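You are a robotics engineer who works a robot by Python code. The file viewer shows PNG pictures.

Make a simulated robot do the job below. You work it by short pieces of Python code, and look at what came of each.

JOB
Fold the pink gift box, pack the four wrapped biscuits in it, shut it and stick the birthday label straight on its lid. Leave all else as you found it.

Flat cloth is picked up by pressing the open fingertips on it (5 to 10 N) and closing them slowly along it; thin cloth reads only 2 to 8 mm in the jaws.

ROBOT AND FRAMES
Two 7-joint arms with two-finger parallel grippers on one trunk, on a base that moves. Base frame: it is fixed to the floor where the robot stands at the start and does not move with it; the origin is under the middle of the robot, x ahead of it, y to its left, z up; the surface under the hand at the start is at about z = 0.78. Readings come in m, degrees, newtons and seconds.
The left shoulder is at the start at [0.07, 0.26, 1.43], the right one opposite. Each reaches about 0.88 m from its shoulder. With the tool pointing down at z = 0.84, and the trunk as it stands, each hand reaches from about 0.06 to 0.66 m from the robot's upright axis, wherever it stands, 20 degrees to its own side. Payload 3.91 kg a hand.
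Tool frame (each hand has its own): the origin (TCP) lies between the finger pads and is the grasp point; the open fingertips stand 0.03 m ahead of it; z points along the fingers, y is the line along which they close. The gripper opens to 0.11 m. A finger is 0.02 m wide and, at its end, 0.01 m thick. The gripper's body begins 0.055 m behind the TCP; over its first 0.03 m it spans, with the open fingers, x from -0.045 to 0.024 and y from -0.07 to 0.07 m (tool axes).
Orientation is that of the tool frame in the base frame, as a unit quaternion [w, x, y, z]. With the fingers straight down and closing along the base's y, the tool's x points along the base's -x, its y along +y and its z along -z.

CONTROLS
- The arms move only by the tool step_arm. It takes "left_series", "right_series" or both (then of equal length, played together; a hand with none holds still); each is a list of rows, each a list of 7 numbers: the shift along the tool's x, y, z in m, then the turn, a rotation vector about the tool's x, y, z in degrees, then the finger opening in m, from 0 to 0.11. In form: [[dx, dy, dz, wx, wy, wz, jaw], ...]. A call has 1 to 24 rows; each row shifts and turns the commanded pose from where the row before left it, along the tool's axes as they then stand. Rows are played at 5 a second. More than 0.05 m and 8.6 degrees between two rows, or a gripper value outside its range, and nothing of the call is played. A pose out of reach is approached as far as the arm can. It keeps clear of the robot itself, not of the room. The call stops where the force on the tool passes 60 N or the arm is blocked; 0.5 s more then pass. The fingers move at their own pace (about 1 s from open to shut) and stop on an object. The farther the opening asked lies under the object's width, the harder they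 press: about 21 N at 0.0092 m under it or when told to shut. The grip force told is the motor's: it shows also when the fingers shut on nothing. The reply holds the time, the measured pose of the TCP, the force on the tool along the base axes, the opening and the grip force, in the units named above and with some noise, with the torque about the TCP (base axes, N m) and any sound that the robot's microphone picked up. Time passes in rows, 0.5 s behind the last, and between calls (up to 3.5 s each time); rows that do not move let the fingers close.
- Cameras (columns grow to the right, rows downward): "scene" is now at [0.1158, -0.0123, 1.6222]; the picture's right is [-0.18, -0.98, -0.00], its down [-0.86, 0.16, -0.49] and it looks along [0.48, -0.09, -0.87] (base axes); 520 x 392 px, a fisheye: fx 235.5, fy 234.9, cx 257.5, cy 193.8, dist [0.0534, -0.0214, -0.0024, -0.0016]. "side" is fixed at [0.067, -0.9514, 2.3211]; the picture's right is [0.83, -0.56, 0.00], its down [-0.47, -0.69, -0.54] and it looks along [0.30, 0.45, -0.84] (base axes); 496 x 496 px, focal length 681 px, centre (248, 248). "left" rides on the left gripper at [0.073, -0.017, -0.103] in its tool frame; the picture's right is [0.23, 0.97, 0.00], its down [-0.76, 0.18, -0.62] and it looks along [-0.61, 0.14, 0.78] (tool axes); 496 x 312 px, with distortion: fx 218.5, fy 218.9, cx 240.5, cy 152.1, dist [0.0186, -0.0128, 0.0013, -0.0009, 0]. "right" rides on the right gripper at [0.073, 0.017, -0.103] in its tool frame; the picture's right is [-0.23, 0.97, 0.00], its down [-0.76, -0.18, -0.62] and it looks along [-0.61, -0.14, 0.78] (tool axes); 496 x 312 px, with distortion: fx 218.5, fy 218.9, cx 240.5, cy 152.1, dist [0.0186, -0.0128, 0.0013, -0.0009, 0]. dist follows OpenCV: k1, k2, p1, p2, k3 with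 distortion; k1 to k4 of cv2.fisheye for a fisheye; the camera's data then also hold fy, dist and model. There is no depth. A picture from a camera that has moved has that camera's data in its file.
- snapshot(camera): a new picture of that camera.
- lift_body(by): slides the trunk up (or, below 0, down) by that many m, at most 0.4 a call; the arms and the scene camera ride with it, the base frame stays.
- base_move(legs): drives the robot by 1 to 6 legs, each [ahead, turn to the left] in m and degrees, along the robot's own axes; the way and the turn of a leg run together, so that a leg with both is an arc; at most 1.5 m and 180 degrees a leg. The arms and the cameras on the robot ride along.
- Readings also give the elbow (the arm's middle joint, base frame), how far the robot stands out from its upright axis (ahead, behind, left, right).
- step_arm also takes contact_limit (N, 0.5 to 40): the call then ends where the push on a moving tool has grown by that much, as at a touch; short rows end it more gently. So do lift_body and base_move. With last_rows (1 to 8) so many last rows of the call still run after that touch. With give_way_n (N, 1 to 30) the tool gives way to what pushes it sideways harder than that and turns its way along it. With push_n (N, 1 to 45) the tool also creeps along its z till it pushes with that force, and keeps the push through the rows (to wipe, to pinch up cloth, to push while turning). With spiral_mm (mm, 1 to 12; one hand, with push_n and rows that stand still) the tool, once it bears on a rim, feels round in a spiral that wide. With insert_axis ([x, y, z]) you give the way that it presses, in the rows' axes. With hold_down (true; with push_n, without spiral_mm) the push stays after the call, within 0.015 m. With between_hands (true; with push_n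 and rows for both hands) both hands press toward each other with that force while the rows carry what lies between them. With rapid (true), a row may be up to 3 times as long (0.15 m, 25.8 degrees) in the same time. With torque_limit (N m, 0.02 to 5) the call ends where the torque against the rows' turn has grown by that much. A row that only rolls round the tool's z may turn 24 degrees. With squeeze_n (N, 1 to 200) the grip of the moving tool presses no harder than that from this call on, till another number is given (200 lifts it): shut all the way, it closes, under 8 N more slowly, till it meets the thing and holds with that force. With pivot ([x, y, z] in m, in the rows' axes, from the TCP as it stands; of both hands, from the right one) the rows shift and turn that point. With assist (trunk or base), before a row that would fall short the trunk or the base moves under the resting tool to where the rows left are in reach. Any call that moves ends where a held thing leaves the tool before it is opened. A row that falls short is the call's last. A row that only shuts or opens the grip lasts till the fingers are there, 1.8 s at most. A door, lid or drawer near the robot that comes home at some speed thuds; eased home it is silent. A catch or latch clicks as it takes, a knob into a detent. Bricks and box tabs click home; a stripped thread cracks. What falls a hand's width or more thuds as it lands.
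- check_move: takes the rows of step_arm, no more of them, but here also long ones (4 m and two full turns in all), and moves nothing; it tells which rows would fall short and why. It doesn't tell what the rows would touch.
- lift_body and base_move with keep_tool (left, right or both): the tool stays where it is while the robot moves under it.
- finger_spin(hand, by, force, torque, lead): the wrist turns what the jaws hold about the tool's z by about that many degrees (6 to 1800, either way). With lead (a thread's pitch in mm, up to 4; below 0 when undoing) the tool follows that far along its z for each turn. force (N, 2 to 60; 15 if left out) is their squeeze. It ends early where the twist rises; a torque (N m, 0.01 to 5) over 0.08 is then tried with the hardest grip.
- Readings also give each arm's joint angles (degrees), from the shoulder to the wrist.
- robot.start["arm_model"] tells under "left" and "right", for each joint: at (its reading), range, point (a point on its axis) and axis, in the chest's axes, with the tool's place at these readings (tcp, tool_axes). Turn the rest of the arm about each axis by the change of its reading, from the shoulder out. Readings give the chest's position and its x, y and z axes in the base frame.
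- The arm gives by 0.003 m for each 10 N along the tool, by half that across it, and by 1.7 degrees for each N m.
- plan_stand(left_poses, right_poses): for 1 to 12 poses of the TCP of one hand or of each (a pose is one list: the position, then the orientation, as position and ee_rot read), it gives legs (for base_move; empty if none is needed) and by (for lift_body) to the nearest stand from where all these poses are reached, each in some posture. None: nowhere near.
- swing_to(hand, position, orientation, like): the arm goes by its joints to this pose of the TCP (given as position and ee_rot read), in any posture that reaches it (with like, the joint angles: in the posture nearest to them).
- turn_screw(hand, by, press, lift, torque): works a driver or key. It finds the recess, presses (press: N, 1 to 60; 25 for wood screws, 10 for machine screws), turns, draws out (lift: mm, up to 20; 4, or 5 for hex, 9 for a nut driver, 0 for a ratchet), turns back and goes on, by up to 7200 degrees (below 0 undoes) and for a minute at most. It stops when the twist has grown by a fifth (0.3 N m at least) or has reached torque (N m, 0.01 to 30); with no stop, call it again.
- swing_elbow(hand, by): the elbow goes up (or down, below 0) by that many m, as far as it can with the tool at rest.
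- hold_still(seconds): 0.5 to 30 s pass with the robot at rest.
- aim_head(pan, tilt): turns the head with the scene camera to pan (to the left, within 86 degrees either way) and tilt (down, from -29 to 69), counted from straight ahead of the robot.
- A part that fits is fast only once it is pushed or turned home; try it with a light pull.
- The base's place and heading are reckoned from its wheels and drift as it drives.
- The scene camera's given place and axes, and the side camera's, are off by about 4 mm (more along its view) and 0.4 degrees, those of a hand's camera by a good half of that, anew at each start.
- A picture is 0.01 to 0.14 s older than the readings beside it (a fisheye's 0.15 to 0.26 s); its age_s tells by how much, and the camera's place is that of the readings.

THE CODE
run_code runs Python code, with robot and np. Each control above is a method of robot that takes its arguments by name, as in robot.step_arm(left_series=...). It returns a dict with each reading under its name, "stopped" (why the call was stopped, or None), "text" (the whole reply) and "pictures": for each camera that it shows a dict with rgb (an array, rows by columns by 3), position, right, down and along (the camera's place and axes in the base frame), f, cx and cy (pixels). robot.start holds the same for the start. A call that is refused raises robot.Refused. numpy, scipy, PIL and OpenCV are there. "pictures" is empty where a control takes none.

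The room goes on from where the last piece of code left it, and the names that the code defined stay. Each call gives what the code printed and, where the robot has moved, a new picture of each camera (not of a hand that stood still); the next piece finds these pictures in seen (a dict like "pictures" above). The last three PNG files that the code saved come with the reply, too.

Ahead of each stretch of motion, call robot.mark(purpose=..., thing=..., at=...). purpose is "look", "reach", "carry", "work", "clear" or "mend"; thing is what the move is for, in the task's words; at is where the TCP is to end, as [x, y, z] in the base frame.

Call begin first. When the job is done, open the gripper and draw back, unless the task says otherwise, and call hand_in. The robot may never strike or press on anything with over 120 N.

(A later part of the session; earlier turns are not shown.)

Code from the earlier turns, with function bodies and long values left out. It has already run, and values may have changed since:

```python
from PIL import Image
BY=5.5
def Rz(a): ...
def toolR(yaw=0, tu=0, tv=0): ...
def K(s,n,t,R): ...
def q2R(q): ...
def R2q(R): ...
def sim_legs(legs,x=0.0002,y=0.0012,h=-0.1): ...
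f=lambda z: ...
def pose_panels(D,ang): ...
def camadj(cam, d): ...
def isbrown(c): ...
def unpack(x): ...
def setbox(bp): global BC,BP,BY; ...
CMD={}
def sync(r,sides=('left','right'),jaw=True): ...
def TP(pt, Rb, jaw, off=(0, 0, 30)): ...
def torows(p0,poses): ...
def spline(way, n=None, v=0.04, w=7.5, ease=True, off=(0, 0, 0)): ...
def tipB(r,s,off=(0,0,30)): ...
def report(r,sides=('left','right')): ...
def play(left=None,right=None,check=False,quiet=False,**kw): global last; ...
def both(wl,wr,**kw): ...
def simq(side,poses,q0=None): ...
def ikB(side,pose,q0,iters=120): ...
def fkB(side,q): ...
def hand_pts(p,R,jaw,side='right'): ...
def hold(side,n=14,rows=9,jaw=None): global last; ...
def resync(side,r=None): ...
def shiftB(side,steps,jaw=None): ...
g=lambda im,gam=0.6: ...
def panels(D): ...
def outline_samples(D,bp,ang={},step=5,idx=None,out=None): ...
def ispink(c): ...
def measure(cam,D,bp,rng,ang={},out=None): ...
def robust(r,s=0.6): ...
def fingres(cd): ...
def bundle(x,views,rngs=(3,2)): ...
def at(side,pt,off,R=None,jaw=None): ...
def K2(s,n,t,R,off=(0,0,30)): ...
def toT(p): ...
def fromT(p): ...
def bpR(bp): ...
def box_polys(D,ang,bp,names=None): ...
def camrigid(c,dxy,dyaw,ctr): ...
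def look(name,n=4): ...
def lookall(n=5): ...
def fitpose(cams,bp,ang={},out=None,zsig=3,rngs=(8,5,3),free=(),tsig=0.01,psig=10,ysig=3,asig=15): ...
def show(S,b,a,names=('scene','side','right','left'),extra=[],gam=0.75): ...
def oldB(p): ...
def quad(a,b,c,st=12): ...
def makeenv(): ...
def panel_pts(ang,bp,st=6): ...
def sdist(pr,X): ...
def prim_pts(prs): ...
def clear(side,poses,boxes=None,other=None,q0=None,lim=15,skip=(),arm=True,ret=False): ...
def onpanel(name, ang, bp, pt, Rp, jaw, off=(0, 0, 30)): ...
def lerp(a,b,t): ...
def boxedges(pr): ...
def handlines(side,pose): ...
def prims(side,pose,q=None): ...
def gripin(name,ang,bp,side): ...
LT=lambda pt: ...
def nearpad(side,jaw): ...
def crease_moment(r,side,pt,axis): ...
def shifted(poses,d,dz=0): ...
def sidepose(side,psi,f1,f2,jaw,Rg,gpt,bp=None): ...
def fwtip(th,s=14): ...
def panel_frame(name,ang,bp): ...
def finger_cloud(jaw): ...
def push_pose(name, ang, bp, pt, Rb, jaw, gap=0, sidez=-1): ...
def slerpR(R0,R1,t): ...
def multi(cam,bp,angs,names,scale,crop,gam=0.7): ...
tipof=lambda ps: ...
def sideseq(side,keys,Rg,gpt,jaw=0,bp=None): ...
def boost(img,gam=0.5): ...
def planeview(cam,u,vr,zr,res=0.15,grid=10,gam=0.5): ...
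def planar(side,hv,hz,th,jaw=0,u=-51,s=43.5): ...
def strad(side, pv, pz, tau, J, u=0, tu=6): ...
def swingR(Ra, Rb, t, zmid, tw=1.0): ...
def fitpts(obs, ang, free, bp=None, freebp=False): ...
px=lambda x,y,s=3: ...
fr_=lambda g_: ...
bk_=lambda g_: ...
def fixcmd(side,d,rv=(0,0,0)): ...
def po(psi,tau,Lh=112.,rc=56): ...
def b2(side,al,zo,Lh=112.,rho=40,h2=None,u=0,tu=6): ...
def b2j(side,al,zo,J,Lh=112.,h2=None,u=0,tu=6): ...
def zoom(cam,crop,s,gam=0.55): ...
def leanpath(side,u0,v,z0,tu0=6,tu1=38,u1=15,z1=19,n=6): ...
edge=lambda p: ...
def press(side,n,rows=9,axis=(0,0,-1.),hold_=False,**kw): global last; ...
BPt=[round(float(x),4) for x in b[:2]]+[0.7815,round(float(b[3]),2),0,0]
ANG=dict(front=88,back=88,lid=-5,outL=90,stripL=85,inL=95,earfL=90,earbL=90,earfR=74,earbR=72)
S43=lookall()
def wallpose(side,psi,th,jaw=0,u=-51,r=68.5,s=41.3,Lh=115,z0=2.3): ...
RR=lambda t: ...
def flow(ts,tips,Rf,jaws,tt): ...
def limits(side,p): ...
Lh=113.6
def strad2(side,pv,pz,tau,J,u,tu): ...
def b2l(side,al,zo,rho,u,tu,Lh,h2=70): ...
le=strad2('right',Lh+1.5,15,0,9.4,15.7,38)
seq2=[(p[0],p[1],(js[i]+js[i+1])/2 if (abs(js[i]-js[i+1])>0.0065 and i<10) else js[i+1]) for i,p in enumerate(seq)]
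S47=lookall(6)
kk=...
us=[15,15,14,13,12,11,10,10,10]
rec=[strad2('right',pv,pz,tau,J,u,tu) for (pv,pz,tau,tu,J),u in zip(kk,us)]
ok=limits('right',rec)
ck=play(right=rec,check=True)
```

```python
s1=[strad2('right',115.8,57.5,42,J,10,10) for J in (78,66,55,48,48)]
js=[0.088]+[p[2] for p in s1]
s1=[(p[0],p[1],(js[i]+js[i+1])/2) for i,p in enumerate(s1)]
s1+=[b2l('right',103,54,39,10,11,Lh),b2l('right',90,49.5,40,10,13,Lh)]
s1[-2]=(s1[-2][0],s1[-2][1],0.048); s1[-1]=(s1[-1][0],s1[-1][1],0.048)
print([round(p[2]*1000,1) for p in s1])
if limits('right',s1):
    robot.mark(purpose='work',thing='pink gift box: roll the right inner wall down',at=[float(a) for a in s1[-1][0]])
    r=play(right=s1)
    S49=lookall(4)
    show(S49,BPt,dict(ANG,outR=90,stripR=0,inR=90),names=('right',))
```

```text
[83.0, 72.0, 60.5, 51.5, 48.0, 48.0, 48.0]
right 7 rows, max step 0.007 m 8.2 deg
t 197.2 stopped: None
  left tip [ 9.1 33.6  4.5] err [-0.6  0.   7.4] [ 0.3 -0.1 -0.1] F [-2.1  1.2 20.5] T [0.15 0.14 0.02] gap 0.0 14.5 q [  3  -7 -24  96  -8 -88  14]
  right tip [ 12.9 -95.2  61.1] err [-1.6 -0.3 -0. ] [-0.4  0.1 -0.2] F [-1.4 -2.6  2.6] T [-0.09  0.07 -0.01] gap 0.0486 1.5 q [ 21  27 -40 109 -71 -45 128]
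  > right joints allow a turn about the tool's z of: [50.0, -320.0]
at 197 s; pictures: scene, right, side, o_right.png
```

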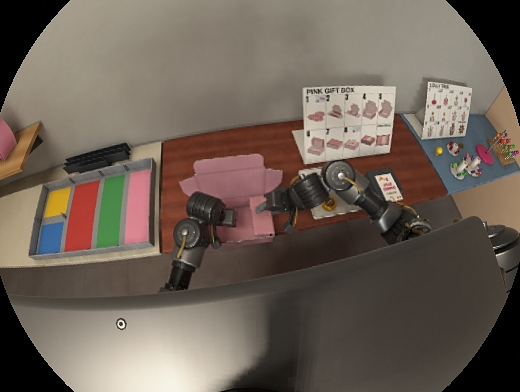

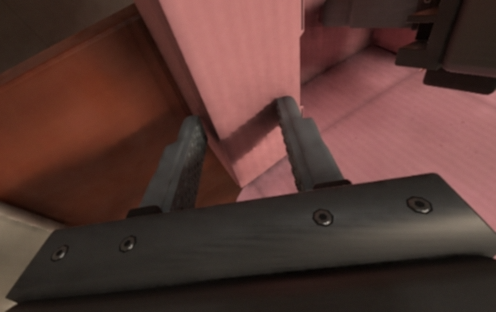

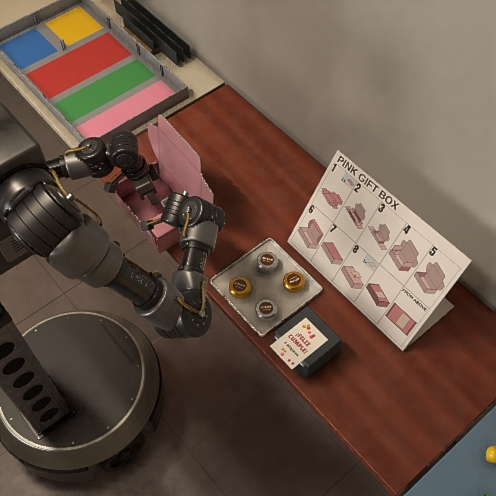

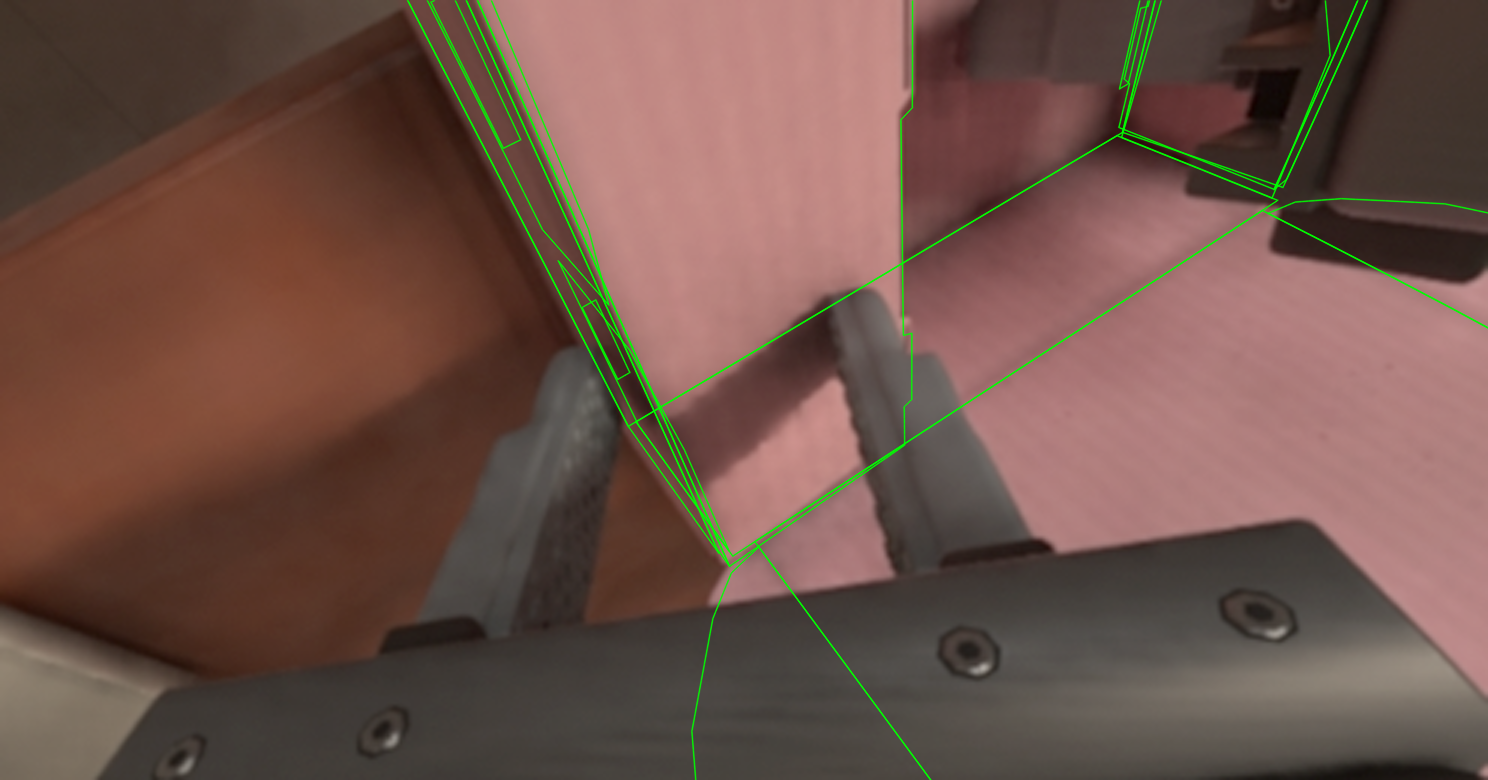

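```python
kk=[(78,45,40.5,10,16.5),(66,40,41,10,20.5),(54,35,42,10.5,24.5),(43,30,44,11.5,28.5),(32,25,46.5,13,32)]
B2=[b2l('right',*k,Lh) for k in kk]
B2+=[strad2('right',Lh+1.5,20.5,7,21.5,14,35),strad2('right',Lh+1.5,17.5,4,16.5,15,37),strad2('right',Lh+1.5,15.5,1.5,12,15.5,38)]
B2+=[(le[0],le[1],0.007),(le[0],le[1],0.0)]
B2[0]=(B2[0][0],B2[0][1],0.0448);B2[1]=(B2[1][0],B2[1][1],0.0415)
print([round(p[2]*1000,1) for p in B2])
if limits('right',B2):
    robot.mark(purpose='work',thing='pink gift box: roll the right inner wall down and press it against the ears',at=[float(a) for a in B2[-1][0]])
    r=play(right=B2,contact_limit=25)
    S50=lookall(6)
    Image.fromarray(planeview(S50['right'],-72,(-80,-135),(-5,85),0.08,5,0.6)).save('z1.png')
    show(S50,BPt,ANG,names=('scene','side'))
```

```text
[44.8, 41.5, np.float64(38.1), np.float64(33.8), np.float64(28.1), 21.5, 16.5, 12.0, 7.0, 0.0]
right 10 rows, max step 0.007 m 6.8 deg
t 199.6 stopped: stopped in row 8 (right hand): the force on the tool changed by as much as was asked; the commanded pose now lies on the row's line, as far along as the tool got
  left tip [10.1 35.2  4.2] err [0.4 1.5 7.1] [ 0.5 -0.3 -0.1] F [-0.7  4.6 23.2] T [0.13 0.1  0.  ] gap 0.0 14.8 q [  3  -7 -24  96  -8 -88  15]
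  right tip [  18.4 -107.2   30.2] err [-2.8  0.4 11.3] [ 6.7  2.7 -0.1] F [-2.1 -6.9 -4.1] T [-0.29  0.06 -0.05] gap 0.0181 13.1 q [ 34  30 -94 111  15 -77  85]
  > right joints allow a turn about the tool's z of: [190.0, -360.0]
  > stopped in row 8 (right hand): the force on the tool changed by as much as was asked; the commanded pose now lies on the row's line, as far along as the tool got
at 200 s; pictures: scene, right, side, z1.png, o_fix.png
```

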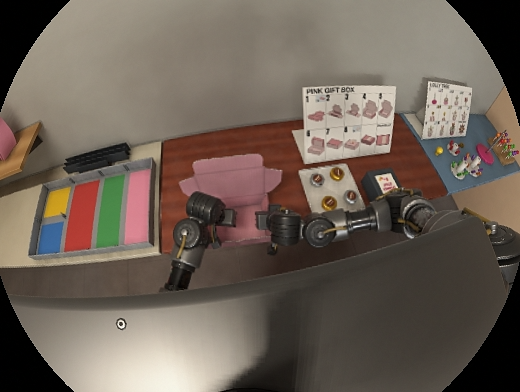

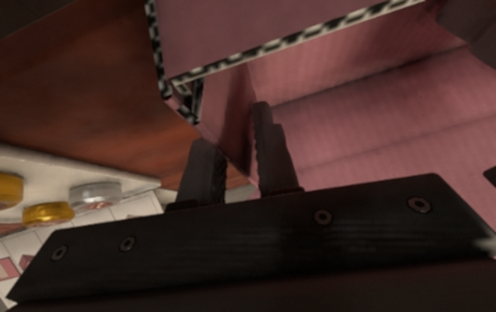

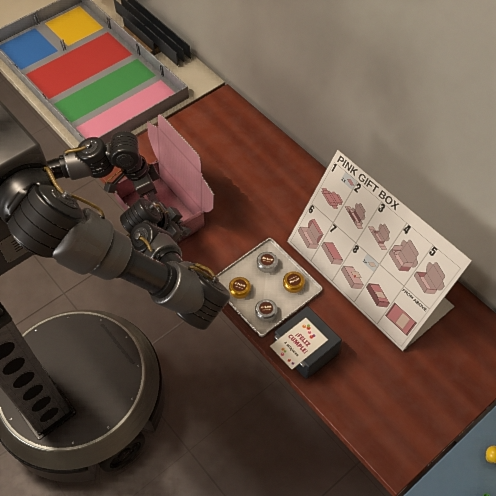

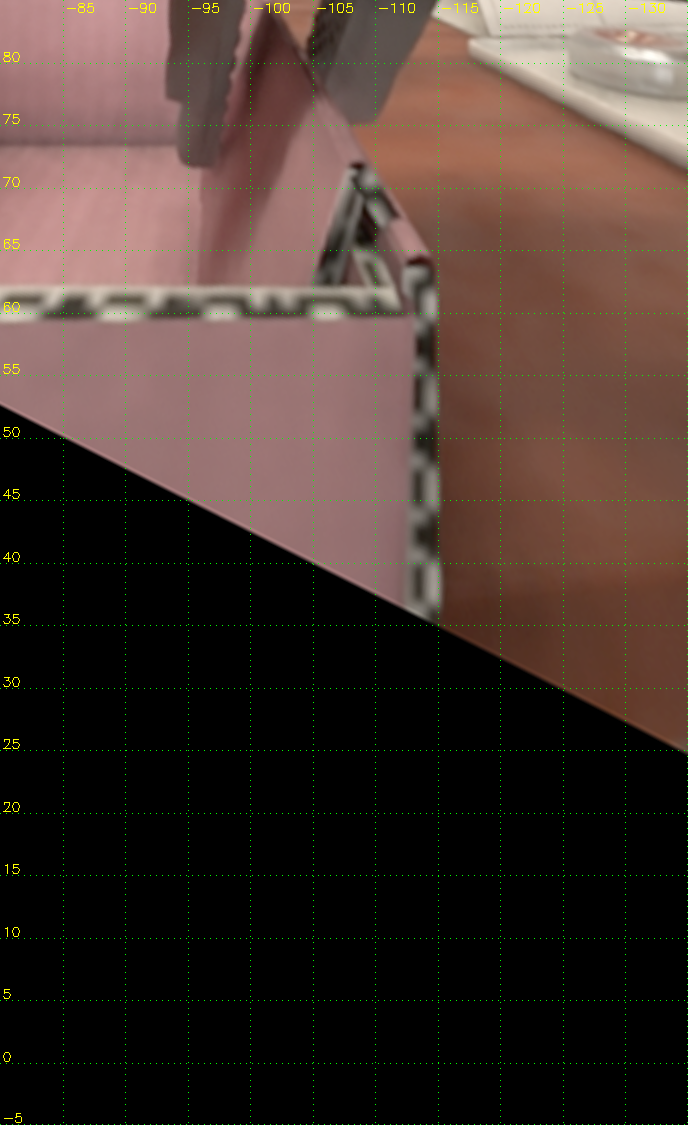

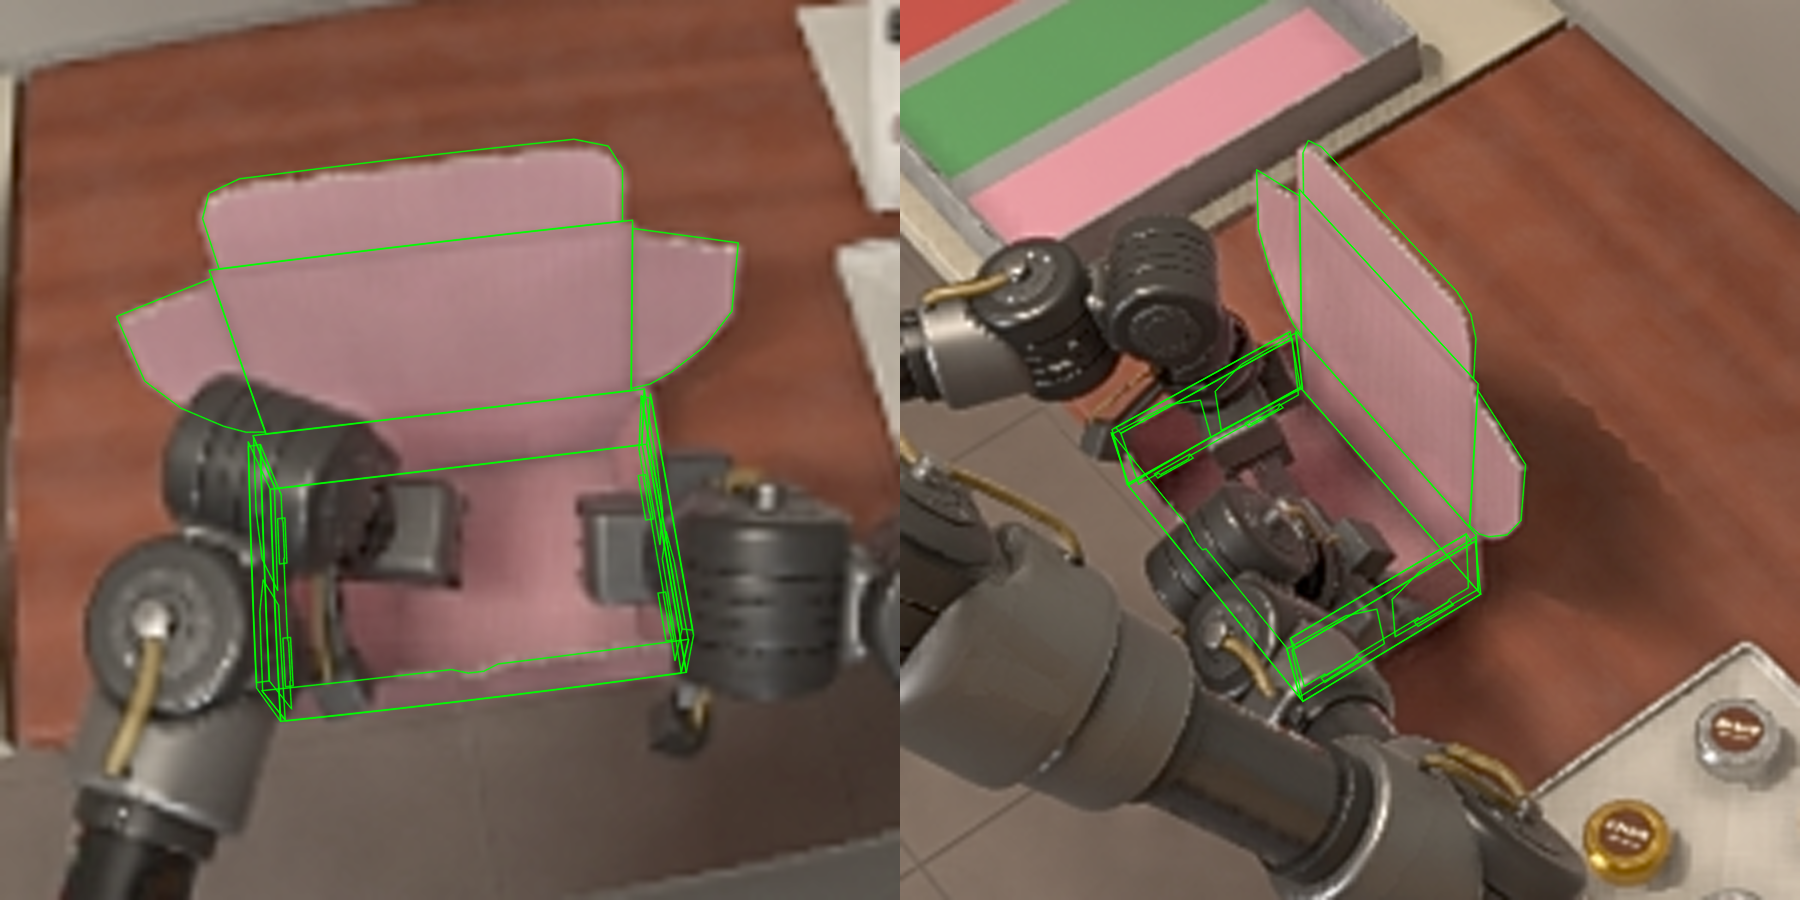

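```python
sync(r,['right']); CMD['right']=(CMD['right'][0]+Rz(BY)@np.array([0.0003,0.001,0.0012]),CMD['right'][1],0.012)
cl=[TP((19.5,-108.3,30),toolR(0,36,4),8),TP((20.5,-109.5,29),toolR(0,37.3,1.2),4),TP((21,-110,28.5),toolR(0,38,0),0),TP((21,-110,28.5),toolR(0,38,0),0)]
if limits('right',cl):
    r=play(right=cl)
    c0=look('right',6)
    if r['right_finger_gap']<0.0115:
        robot.mark(purpose='work',thing="pink gift box: press the right double wall's top down till the tabs click",at=[float(a) for a in CMD['right'][0]-[0,0,0.018]])
        r=press('right',38,rows=9,squeeze_n=7)
    S51=lookall(6)
    Image.fromarray(np.concatenate([planeview(c,-72,(-80,-135),(-5,85),0.08,5,0.6) for c in (c0,S51['right'])],1)).save('z1.png')
    show(S51,BPt,ANG,names=('scene','side'))
```

```text
right 4 rows, max step 0.002 m 3.1 deg
t 200.7 stopped: None
  left tip [10.3 35.2  4.2] err [0.5 1.5 7.1] [ 0.4 -0.4  0. ] F [ 1.3  4.6 22.4] T [0.12 0.01 0.01] gap 0.0 14.6 q [  3  -7 -24  96  -8 -88  15]
  right tip [  19.  -110.    29.9] err [-1.8 -0.2  1.6] [ 0.5  0.4 -0. ] F [-5.8 -2.  -0.1] T [ 0.01  0.17 -0.06] gap 0.0124 13.6 q [  42   26 -106  109   20  -84   87]
  > right joints allow a turn about the tool's z of: [200.0, -360.0]
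at 203 s; pictures: scene, right, side, z1.png, o_fix.png
```

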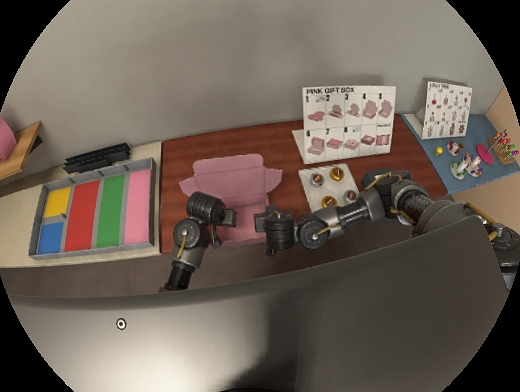

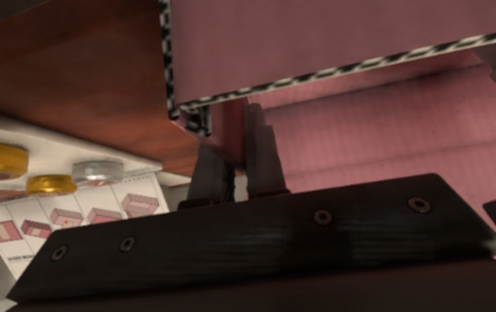

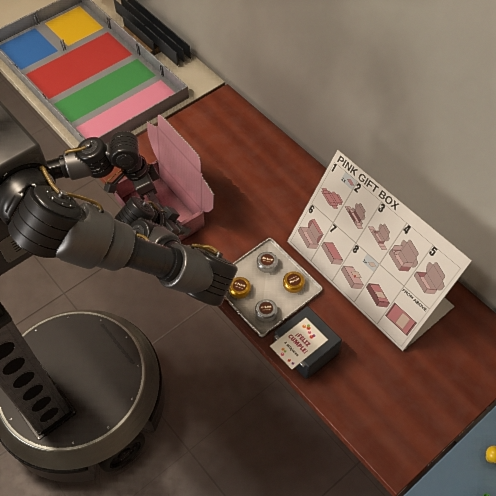

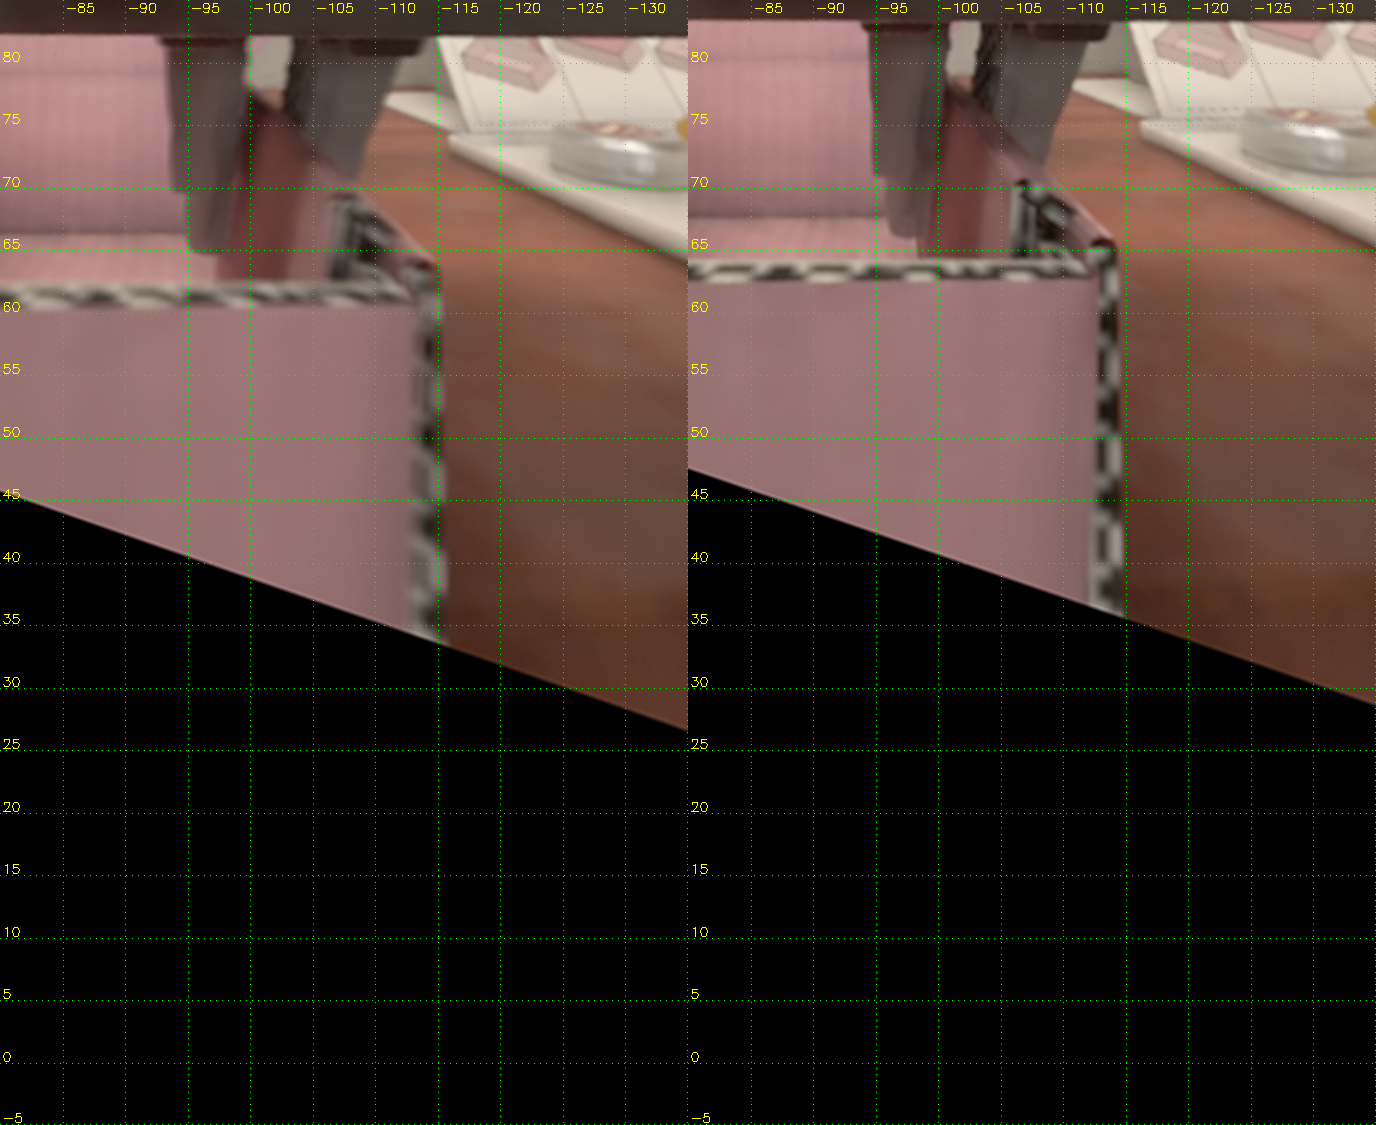

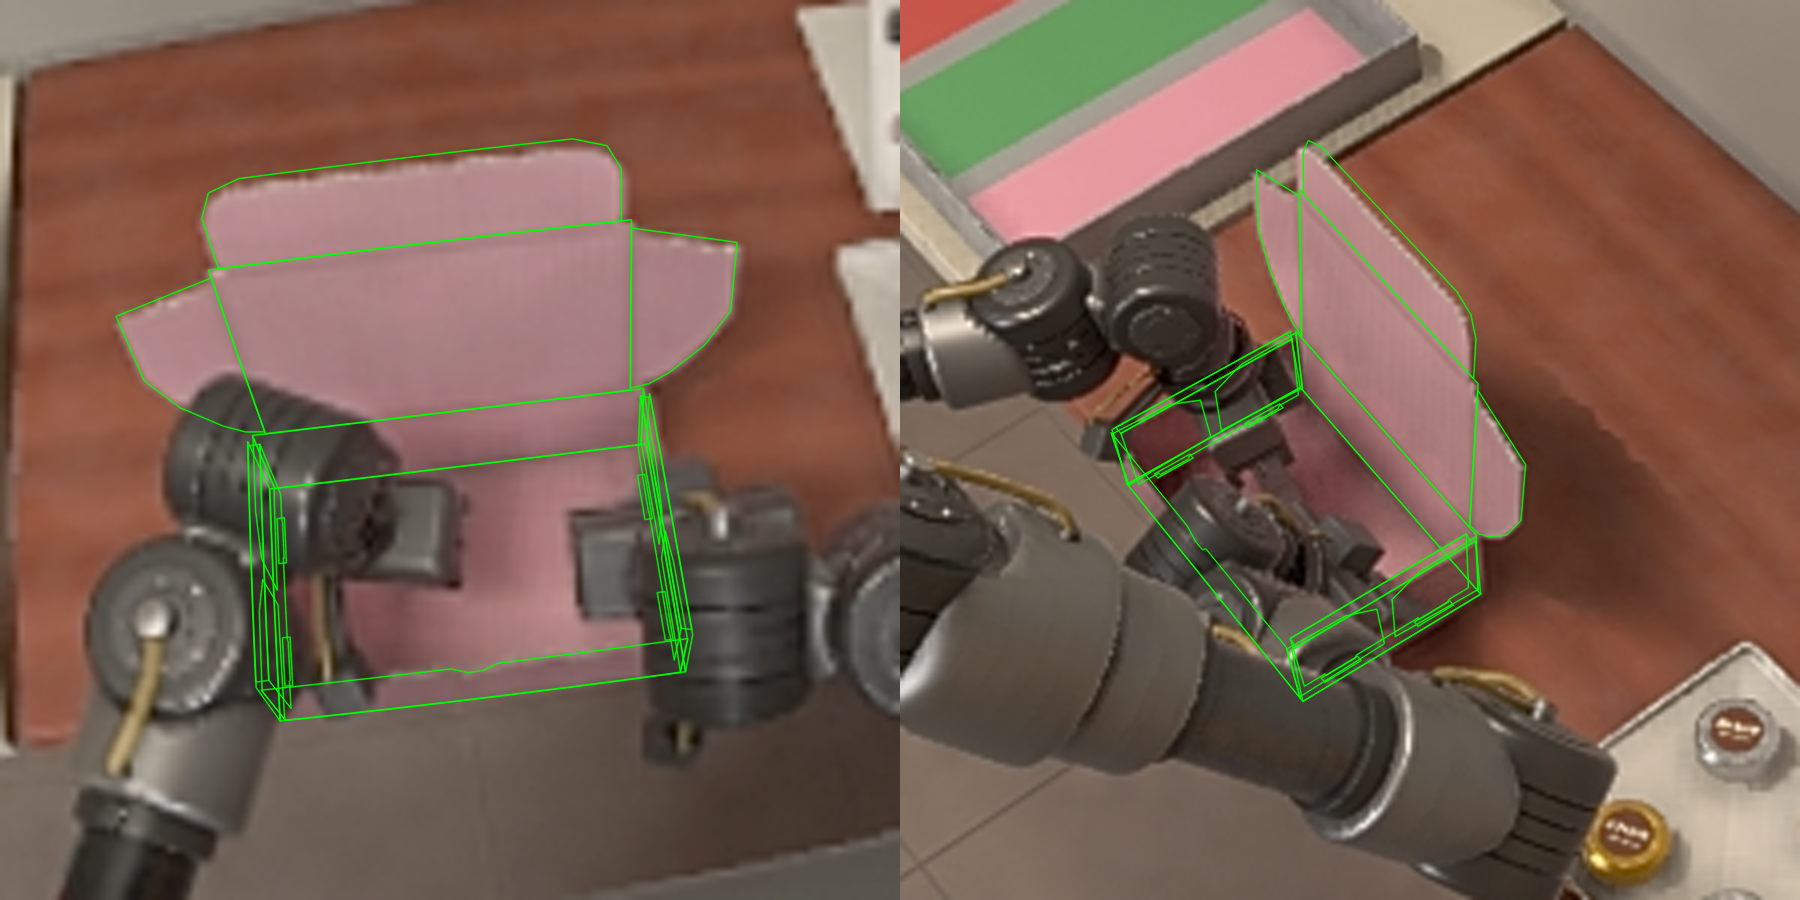

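```python
robot.mark(purpose='work',thing="pink gift box: press the right double wall's top down till the tabs click",at=[float(a) for a in CMD['right'][0]-[0,0,0.018]])
r=press('right',38,rows=9,squeeze_n=7)
S52=lookall(6)
Image.fromarray(planeview(S52['right'],-72,(-80,-135),(-5,85),0.08,5,0.6)).save('z1.png')
show(S52,BPt,ANG,names=('scene','side'))
```

```text
t 204.7 stopped: None
  left tip [10.3 35.3  4.2] err [0.4 1.6 7.1] [ 0.4 -0.6  0. ] F [ 3.6  4.4 21.1] T [ 0.2  -0.03  0.01] gap 0.0 14.4 q [  3  -7 -24  96  -8 -88  15]
  right tip [  21.2 -110.1   11.5] err [  0.7  -0.1 -16.6] [ 0.4  1.2 -0.5] F [ 0.3 -7.5 35.4] T [-0.23  1.18 -0.17] gap 0.0111 8.4 q [  39   26 -103  106   18  -81   87]
  > right joints allow a turn about the tool's z of: [190.0, -360.0]
at 205 s; pictures: scene, right, side, z1.png, o_fix.png
```

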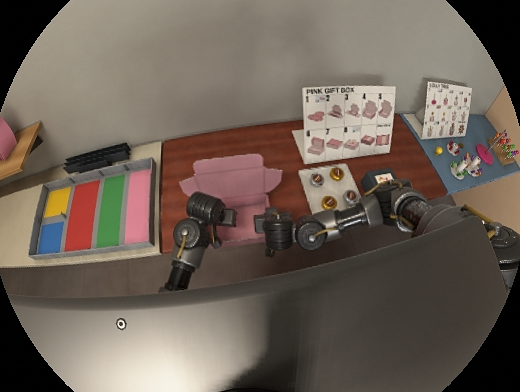

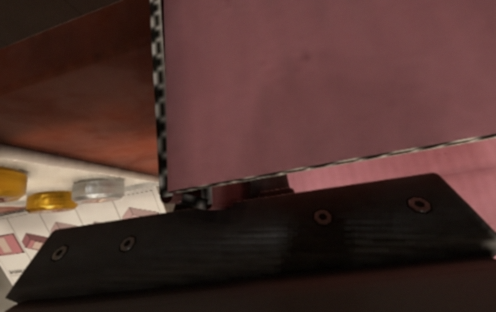

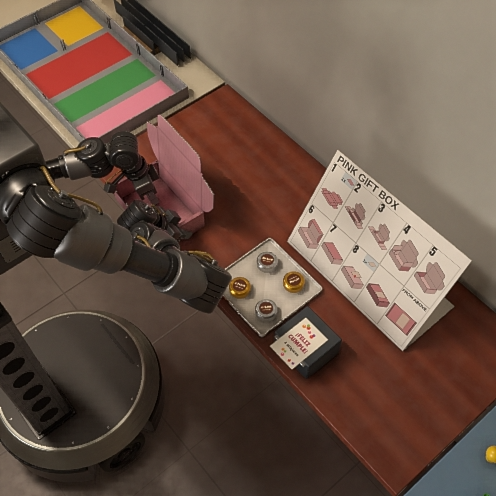

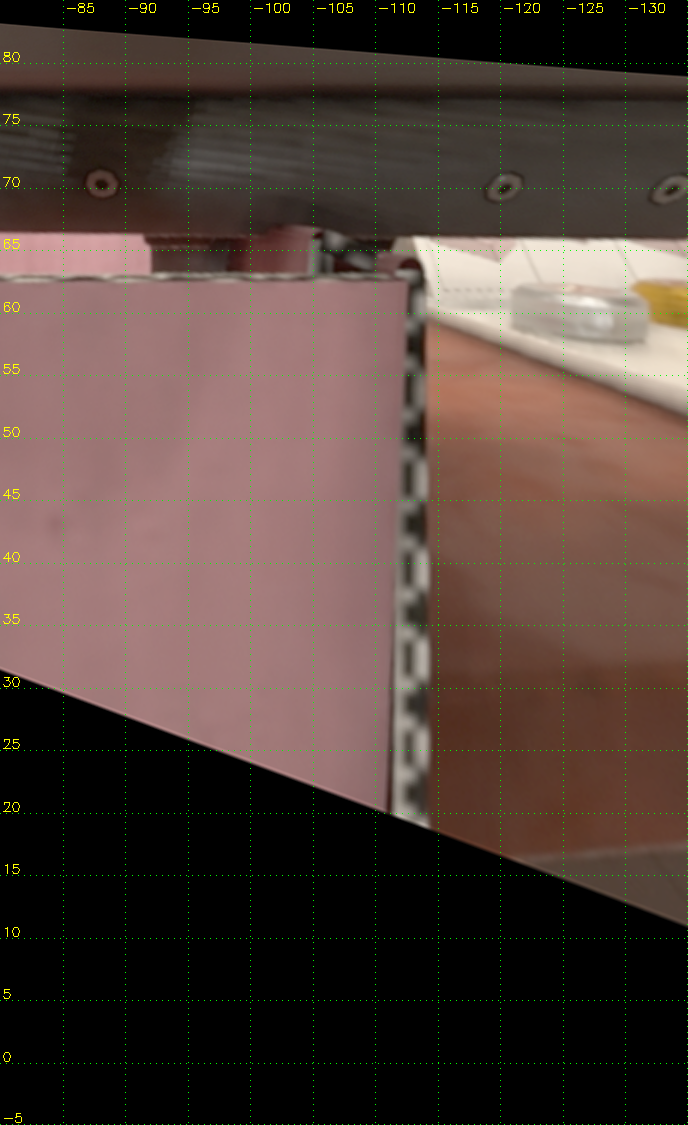

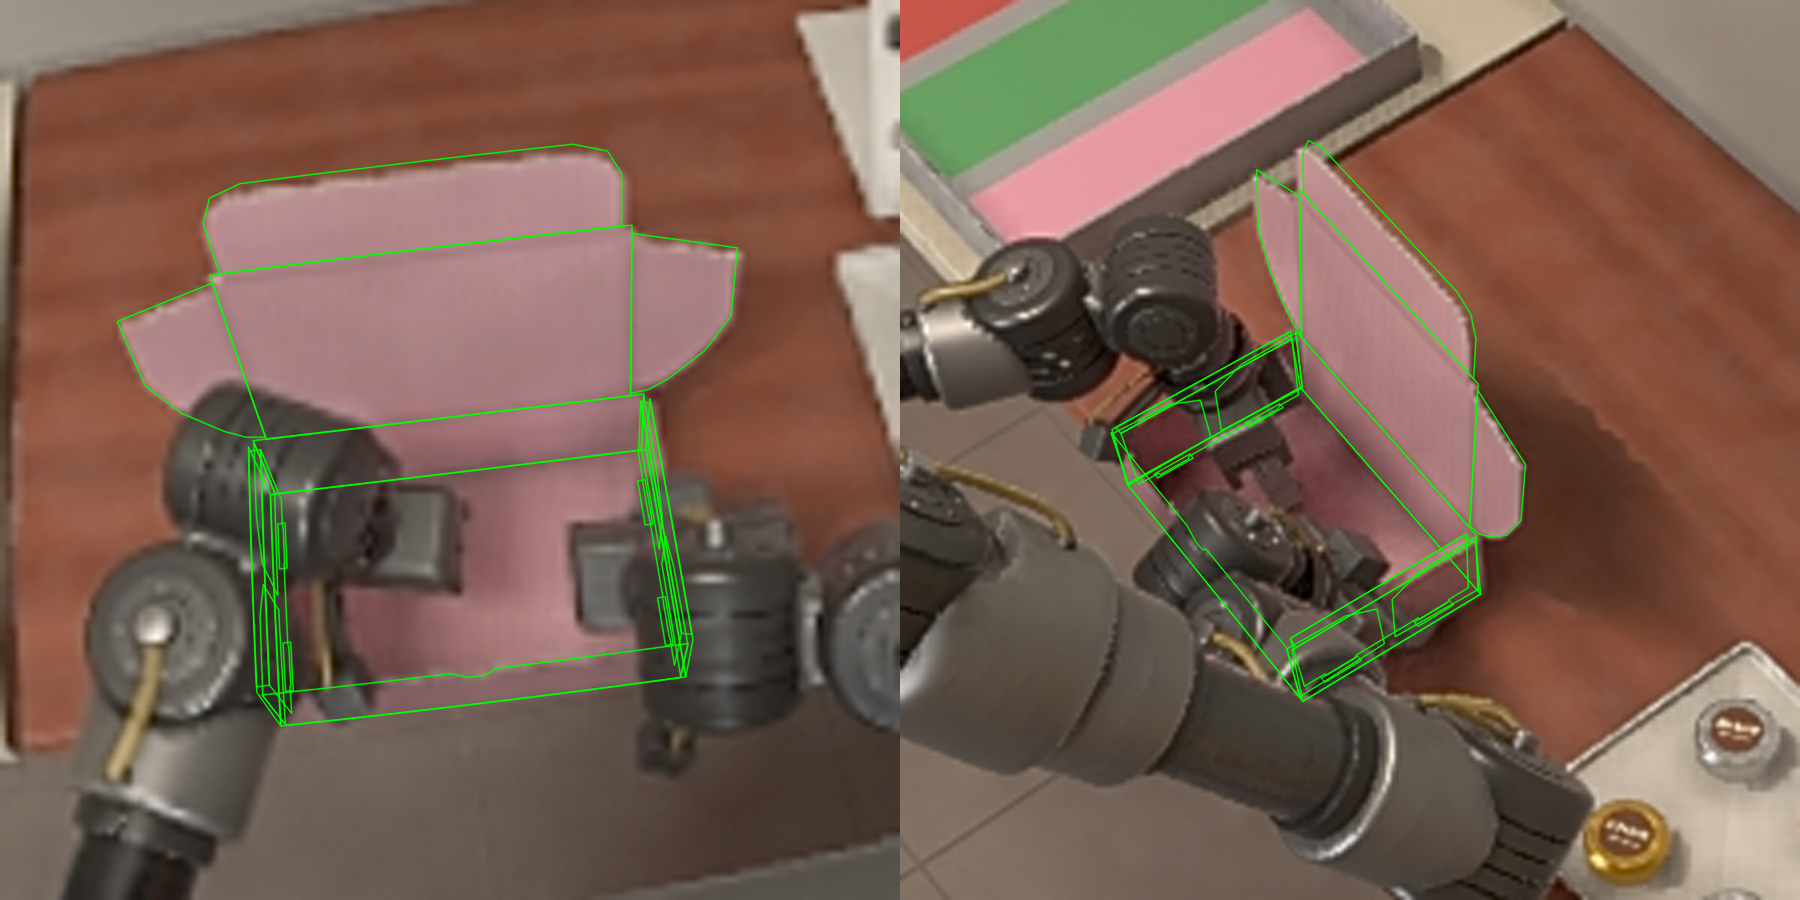

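```python
sh=shiftB('right',[(0,-0.8,0),(0,-0.8,0),(0,0,0),(0,0,0),(0,0,0)])
r=play(right=sh,squeeze_n=21)
S53=lookall(6)
Image.fromarray(planeview(S53['right'],-72,(-80,-135),(-5,85),0.08,5,0.6)).save('z1.png')
```

```text
t 205.7 stopped: None
  left tip [10.3 35.3  4.2] err [0.4 1.6 7.1] [ 0.4 -0.6  0. ] F [ 3.4  4.5 20.8] T [ 0.17 -0.05  0.01] gap 0.0 14.9 q [  3  -7 -24  96  -8 -88  15]
  right tip [  21.1 -110.7   10.1] err [ 0.7  0.9 11.4] [ 0.3  1.4 -0.3] F [ 3.7 -5.5 34.1] T [-0.25  1.52  0.13] gap 0.0091 21.0 q [  39   27 -102  106   17  -80   87]
  > right joints allow a turn about the tool's z of: [190.0, -360.0]
at 206 s; pictures: scene, side, z1.png
```

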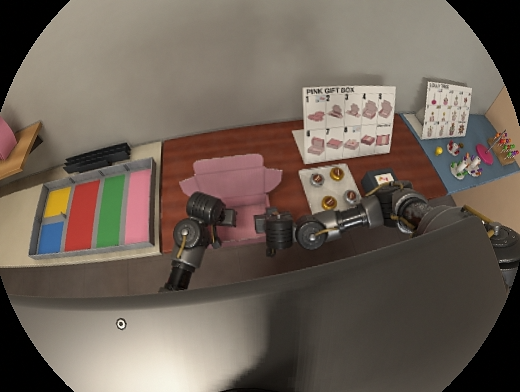

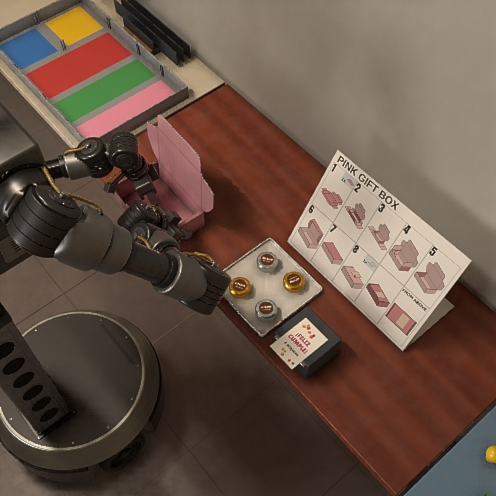

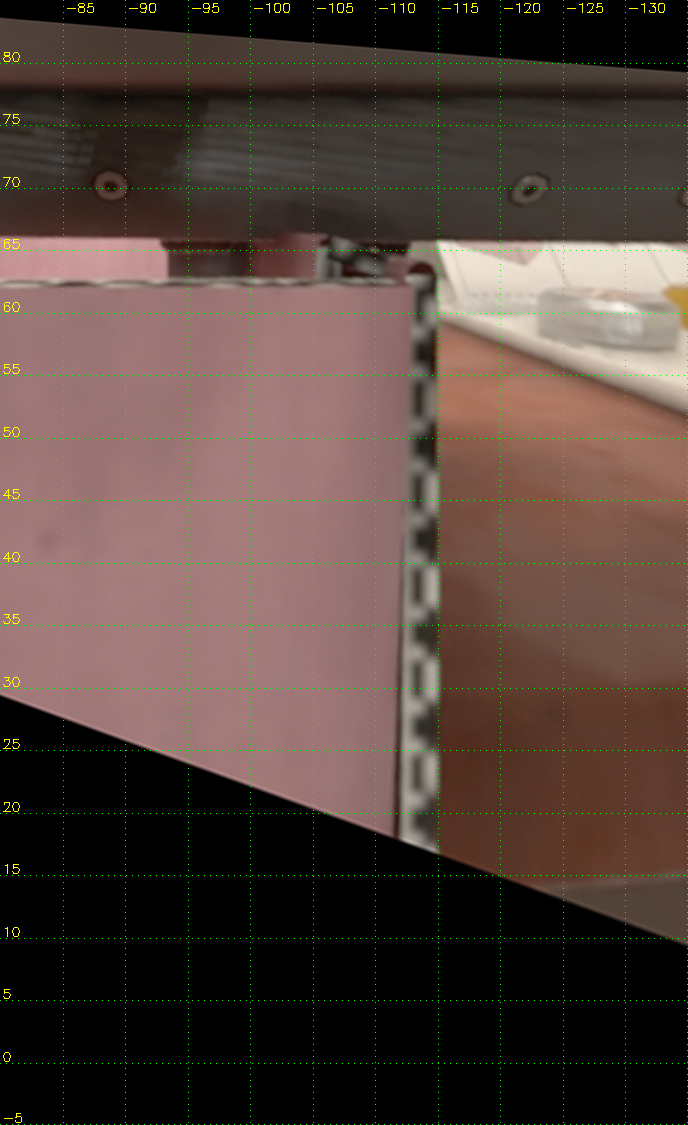

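```python
r=press('right',44,rows=5,squeeze_n=7)
S54=lookall(6)
Image.fromarray(planeview(S54['right'],-72,(-80,-135),(-5,85),0.08,5,0.6)).save('z1.png')
```

```text
t 207.2 stopped: stopped in row 5 (right hand): the force on the tool passed its limit at 81 N (the readings are from after the stop); the commanded pose is now the measured one
  left tip [10.9 32.5  5.4] err [ 1.1 -1.2  8.3] [ 0.3 -0.4 -0.1] F [-0.  -0.7  2.4] T [0.01 0.03 0.  ] gap 0.0 15.1 q [  3  -7 -24  96  -8 -88  15]
  right tip [  18.1 -113.5    8.7] err [-1.5 -1.9 10.6] [-0.5  3.3  0.7] F [ 0.1 -1.3  3.3] T [-0.02  0.37 -0.17] gap 0.0095 5.1 q [ 35  27 -96 107  14 -81  84]
  > right joints allow a turn about the tool's z of: [190.0, -360.0]
  > heard: click, click
  > stops so far: 1, the hardest at 81 N
  > stopped in row 5 (right hand): the force on the tool passed its limit at 81 N (the readings are from after the stop); the commanded pose is now the measured one
at 207 s; hardest force stop 81 N; pictures: scene, side, z1.png
```

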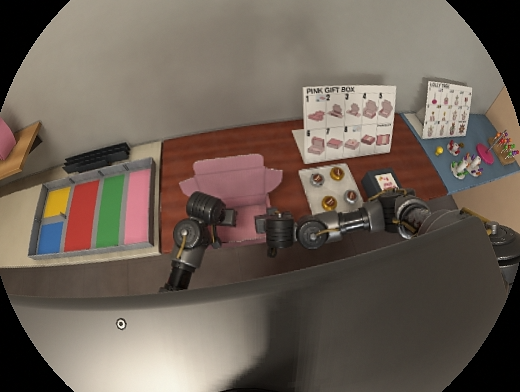

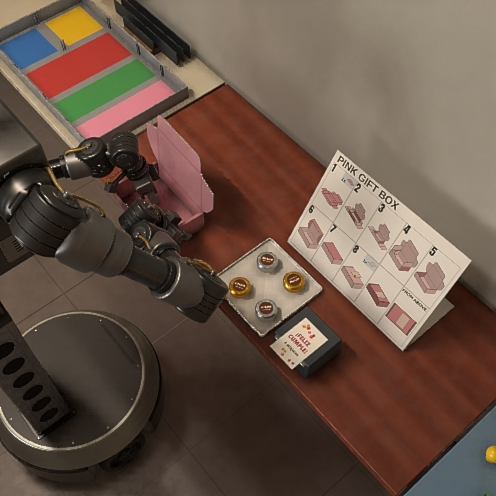

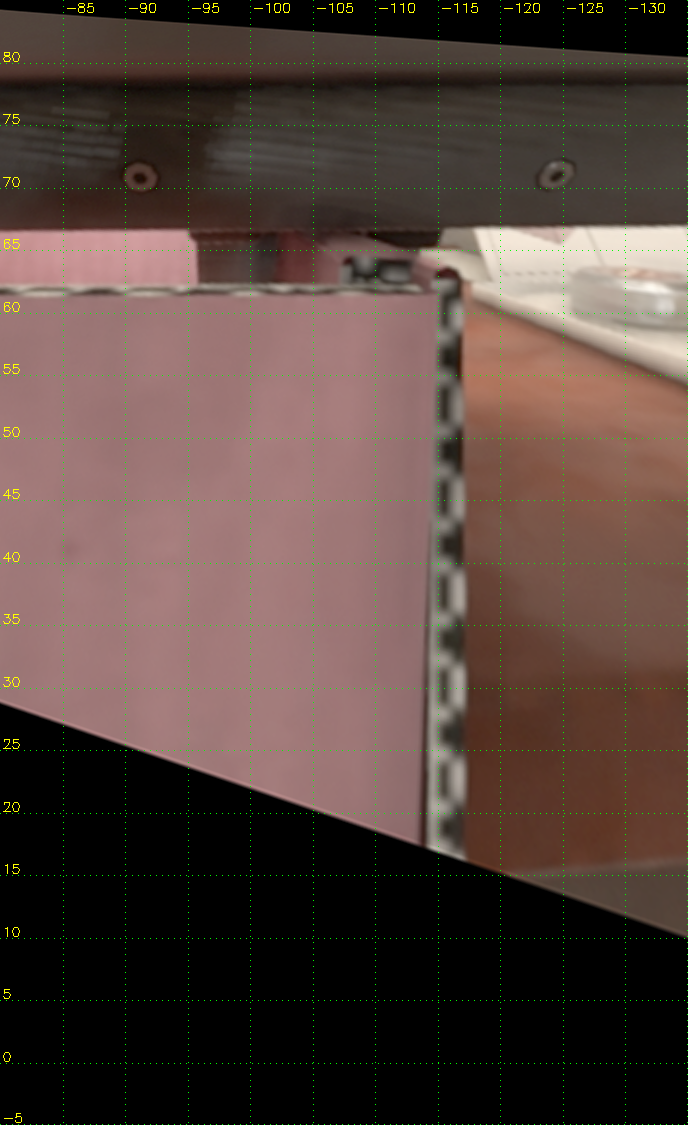

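```python
sync(r,['left','right'])
ANG.update(front=89,back=88.5,lid=-4.5,outR=90,stripR=85,inR=95,earfR=90,earbR=90)
sd,sc=S43['side'],S43['scene']
Image.fromarray(zoom(sd,(200,225,350,385),8,0.8)).save('z1.png')
Image.fromarray(zoom(sc,(295,155,410,225),11,0.8)).save('z2.png')
show(S54,BPt,ANG,names=('scene','side'))
```

```text
at 207 s; pictures: z1.png, z2.png, o_fix.png
```

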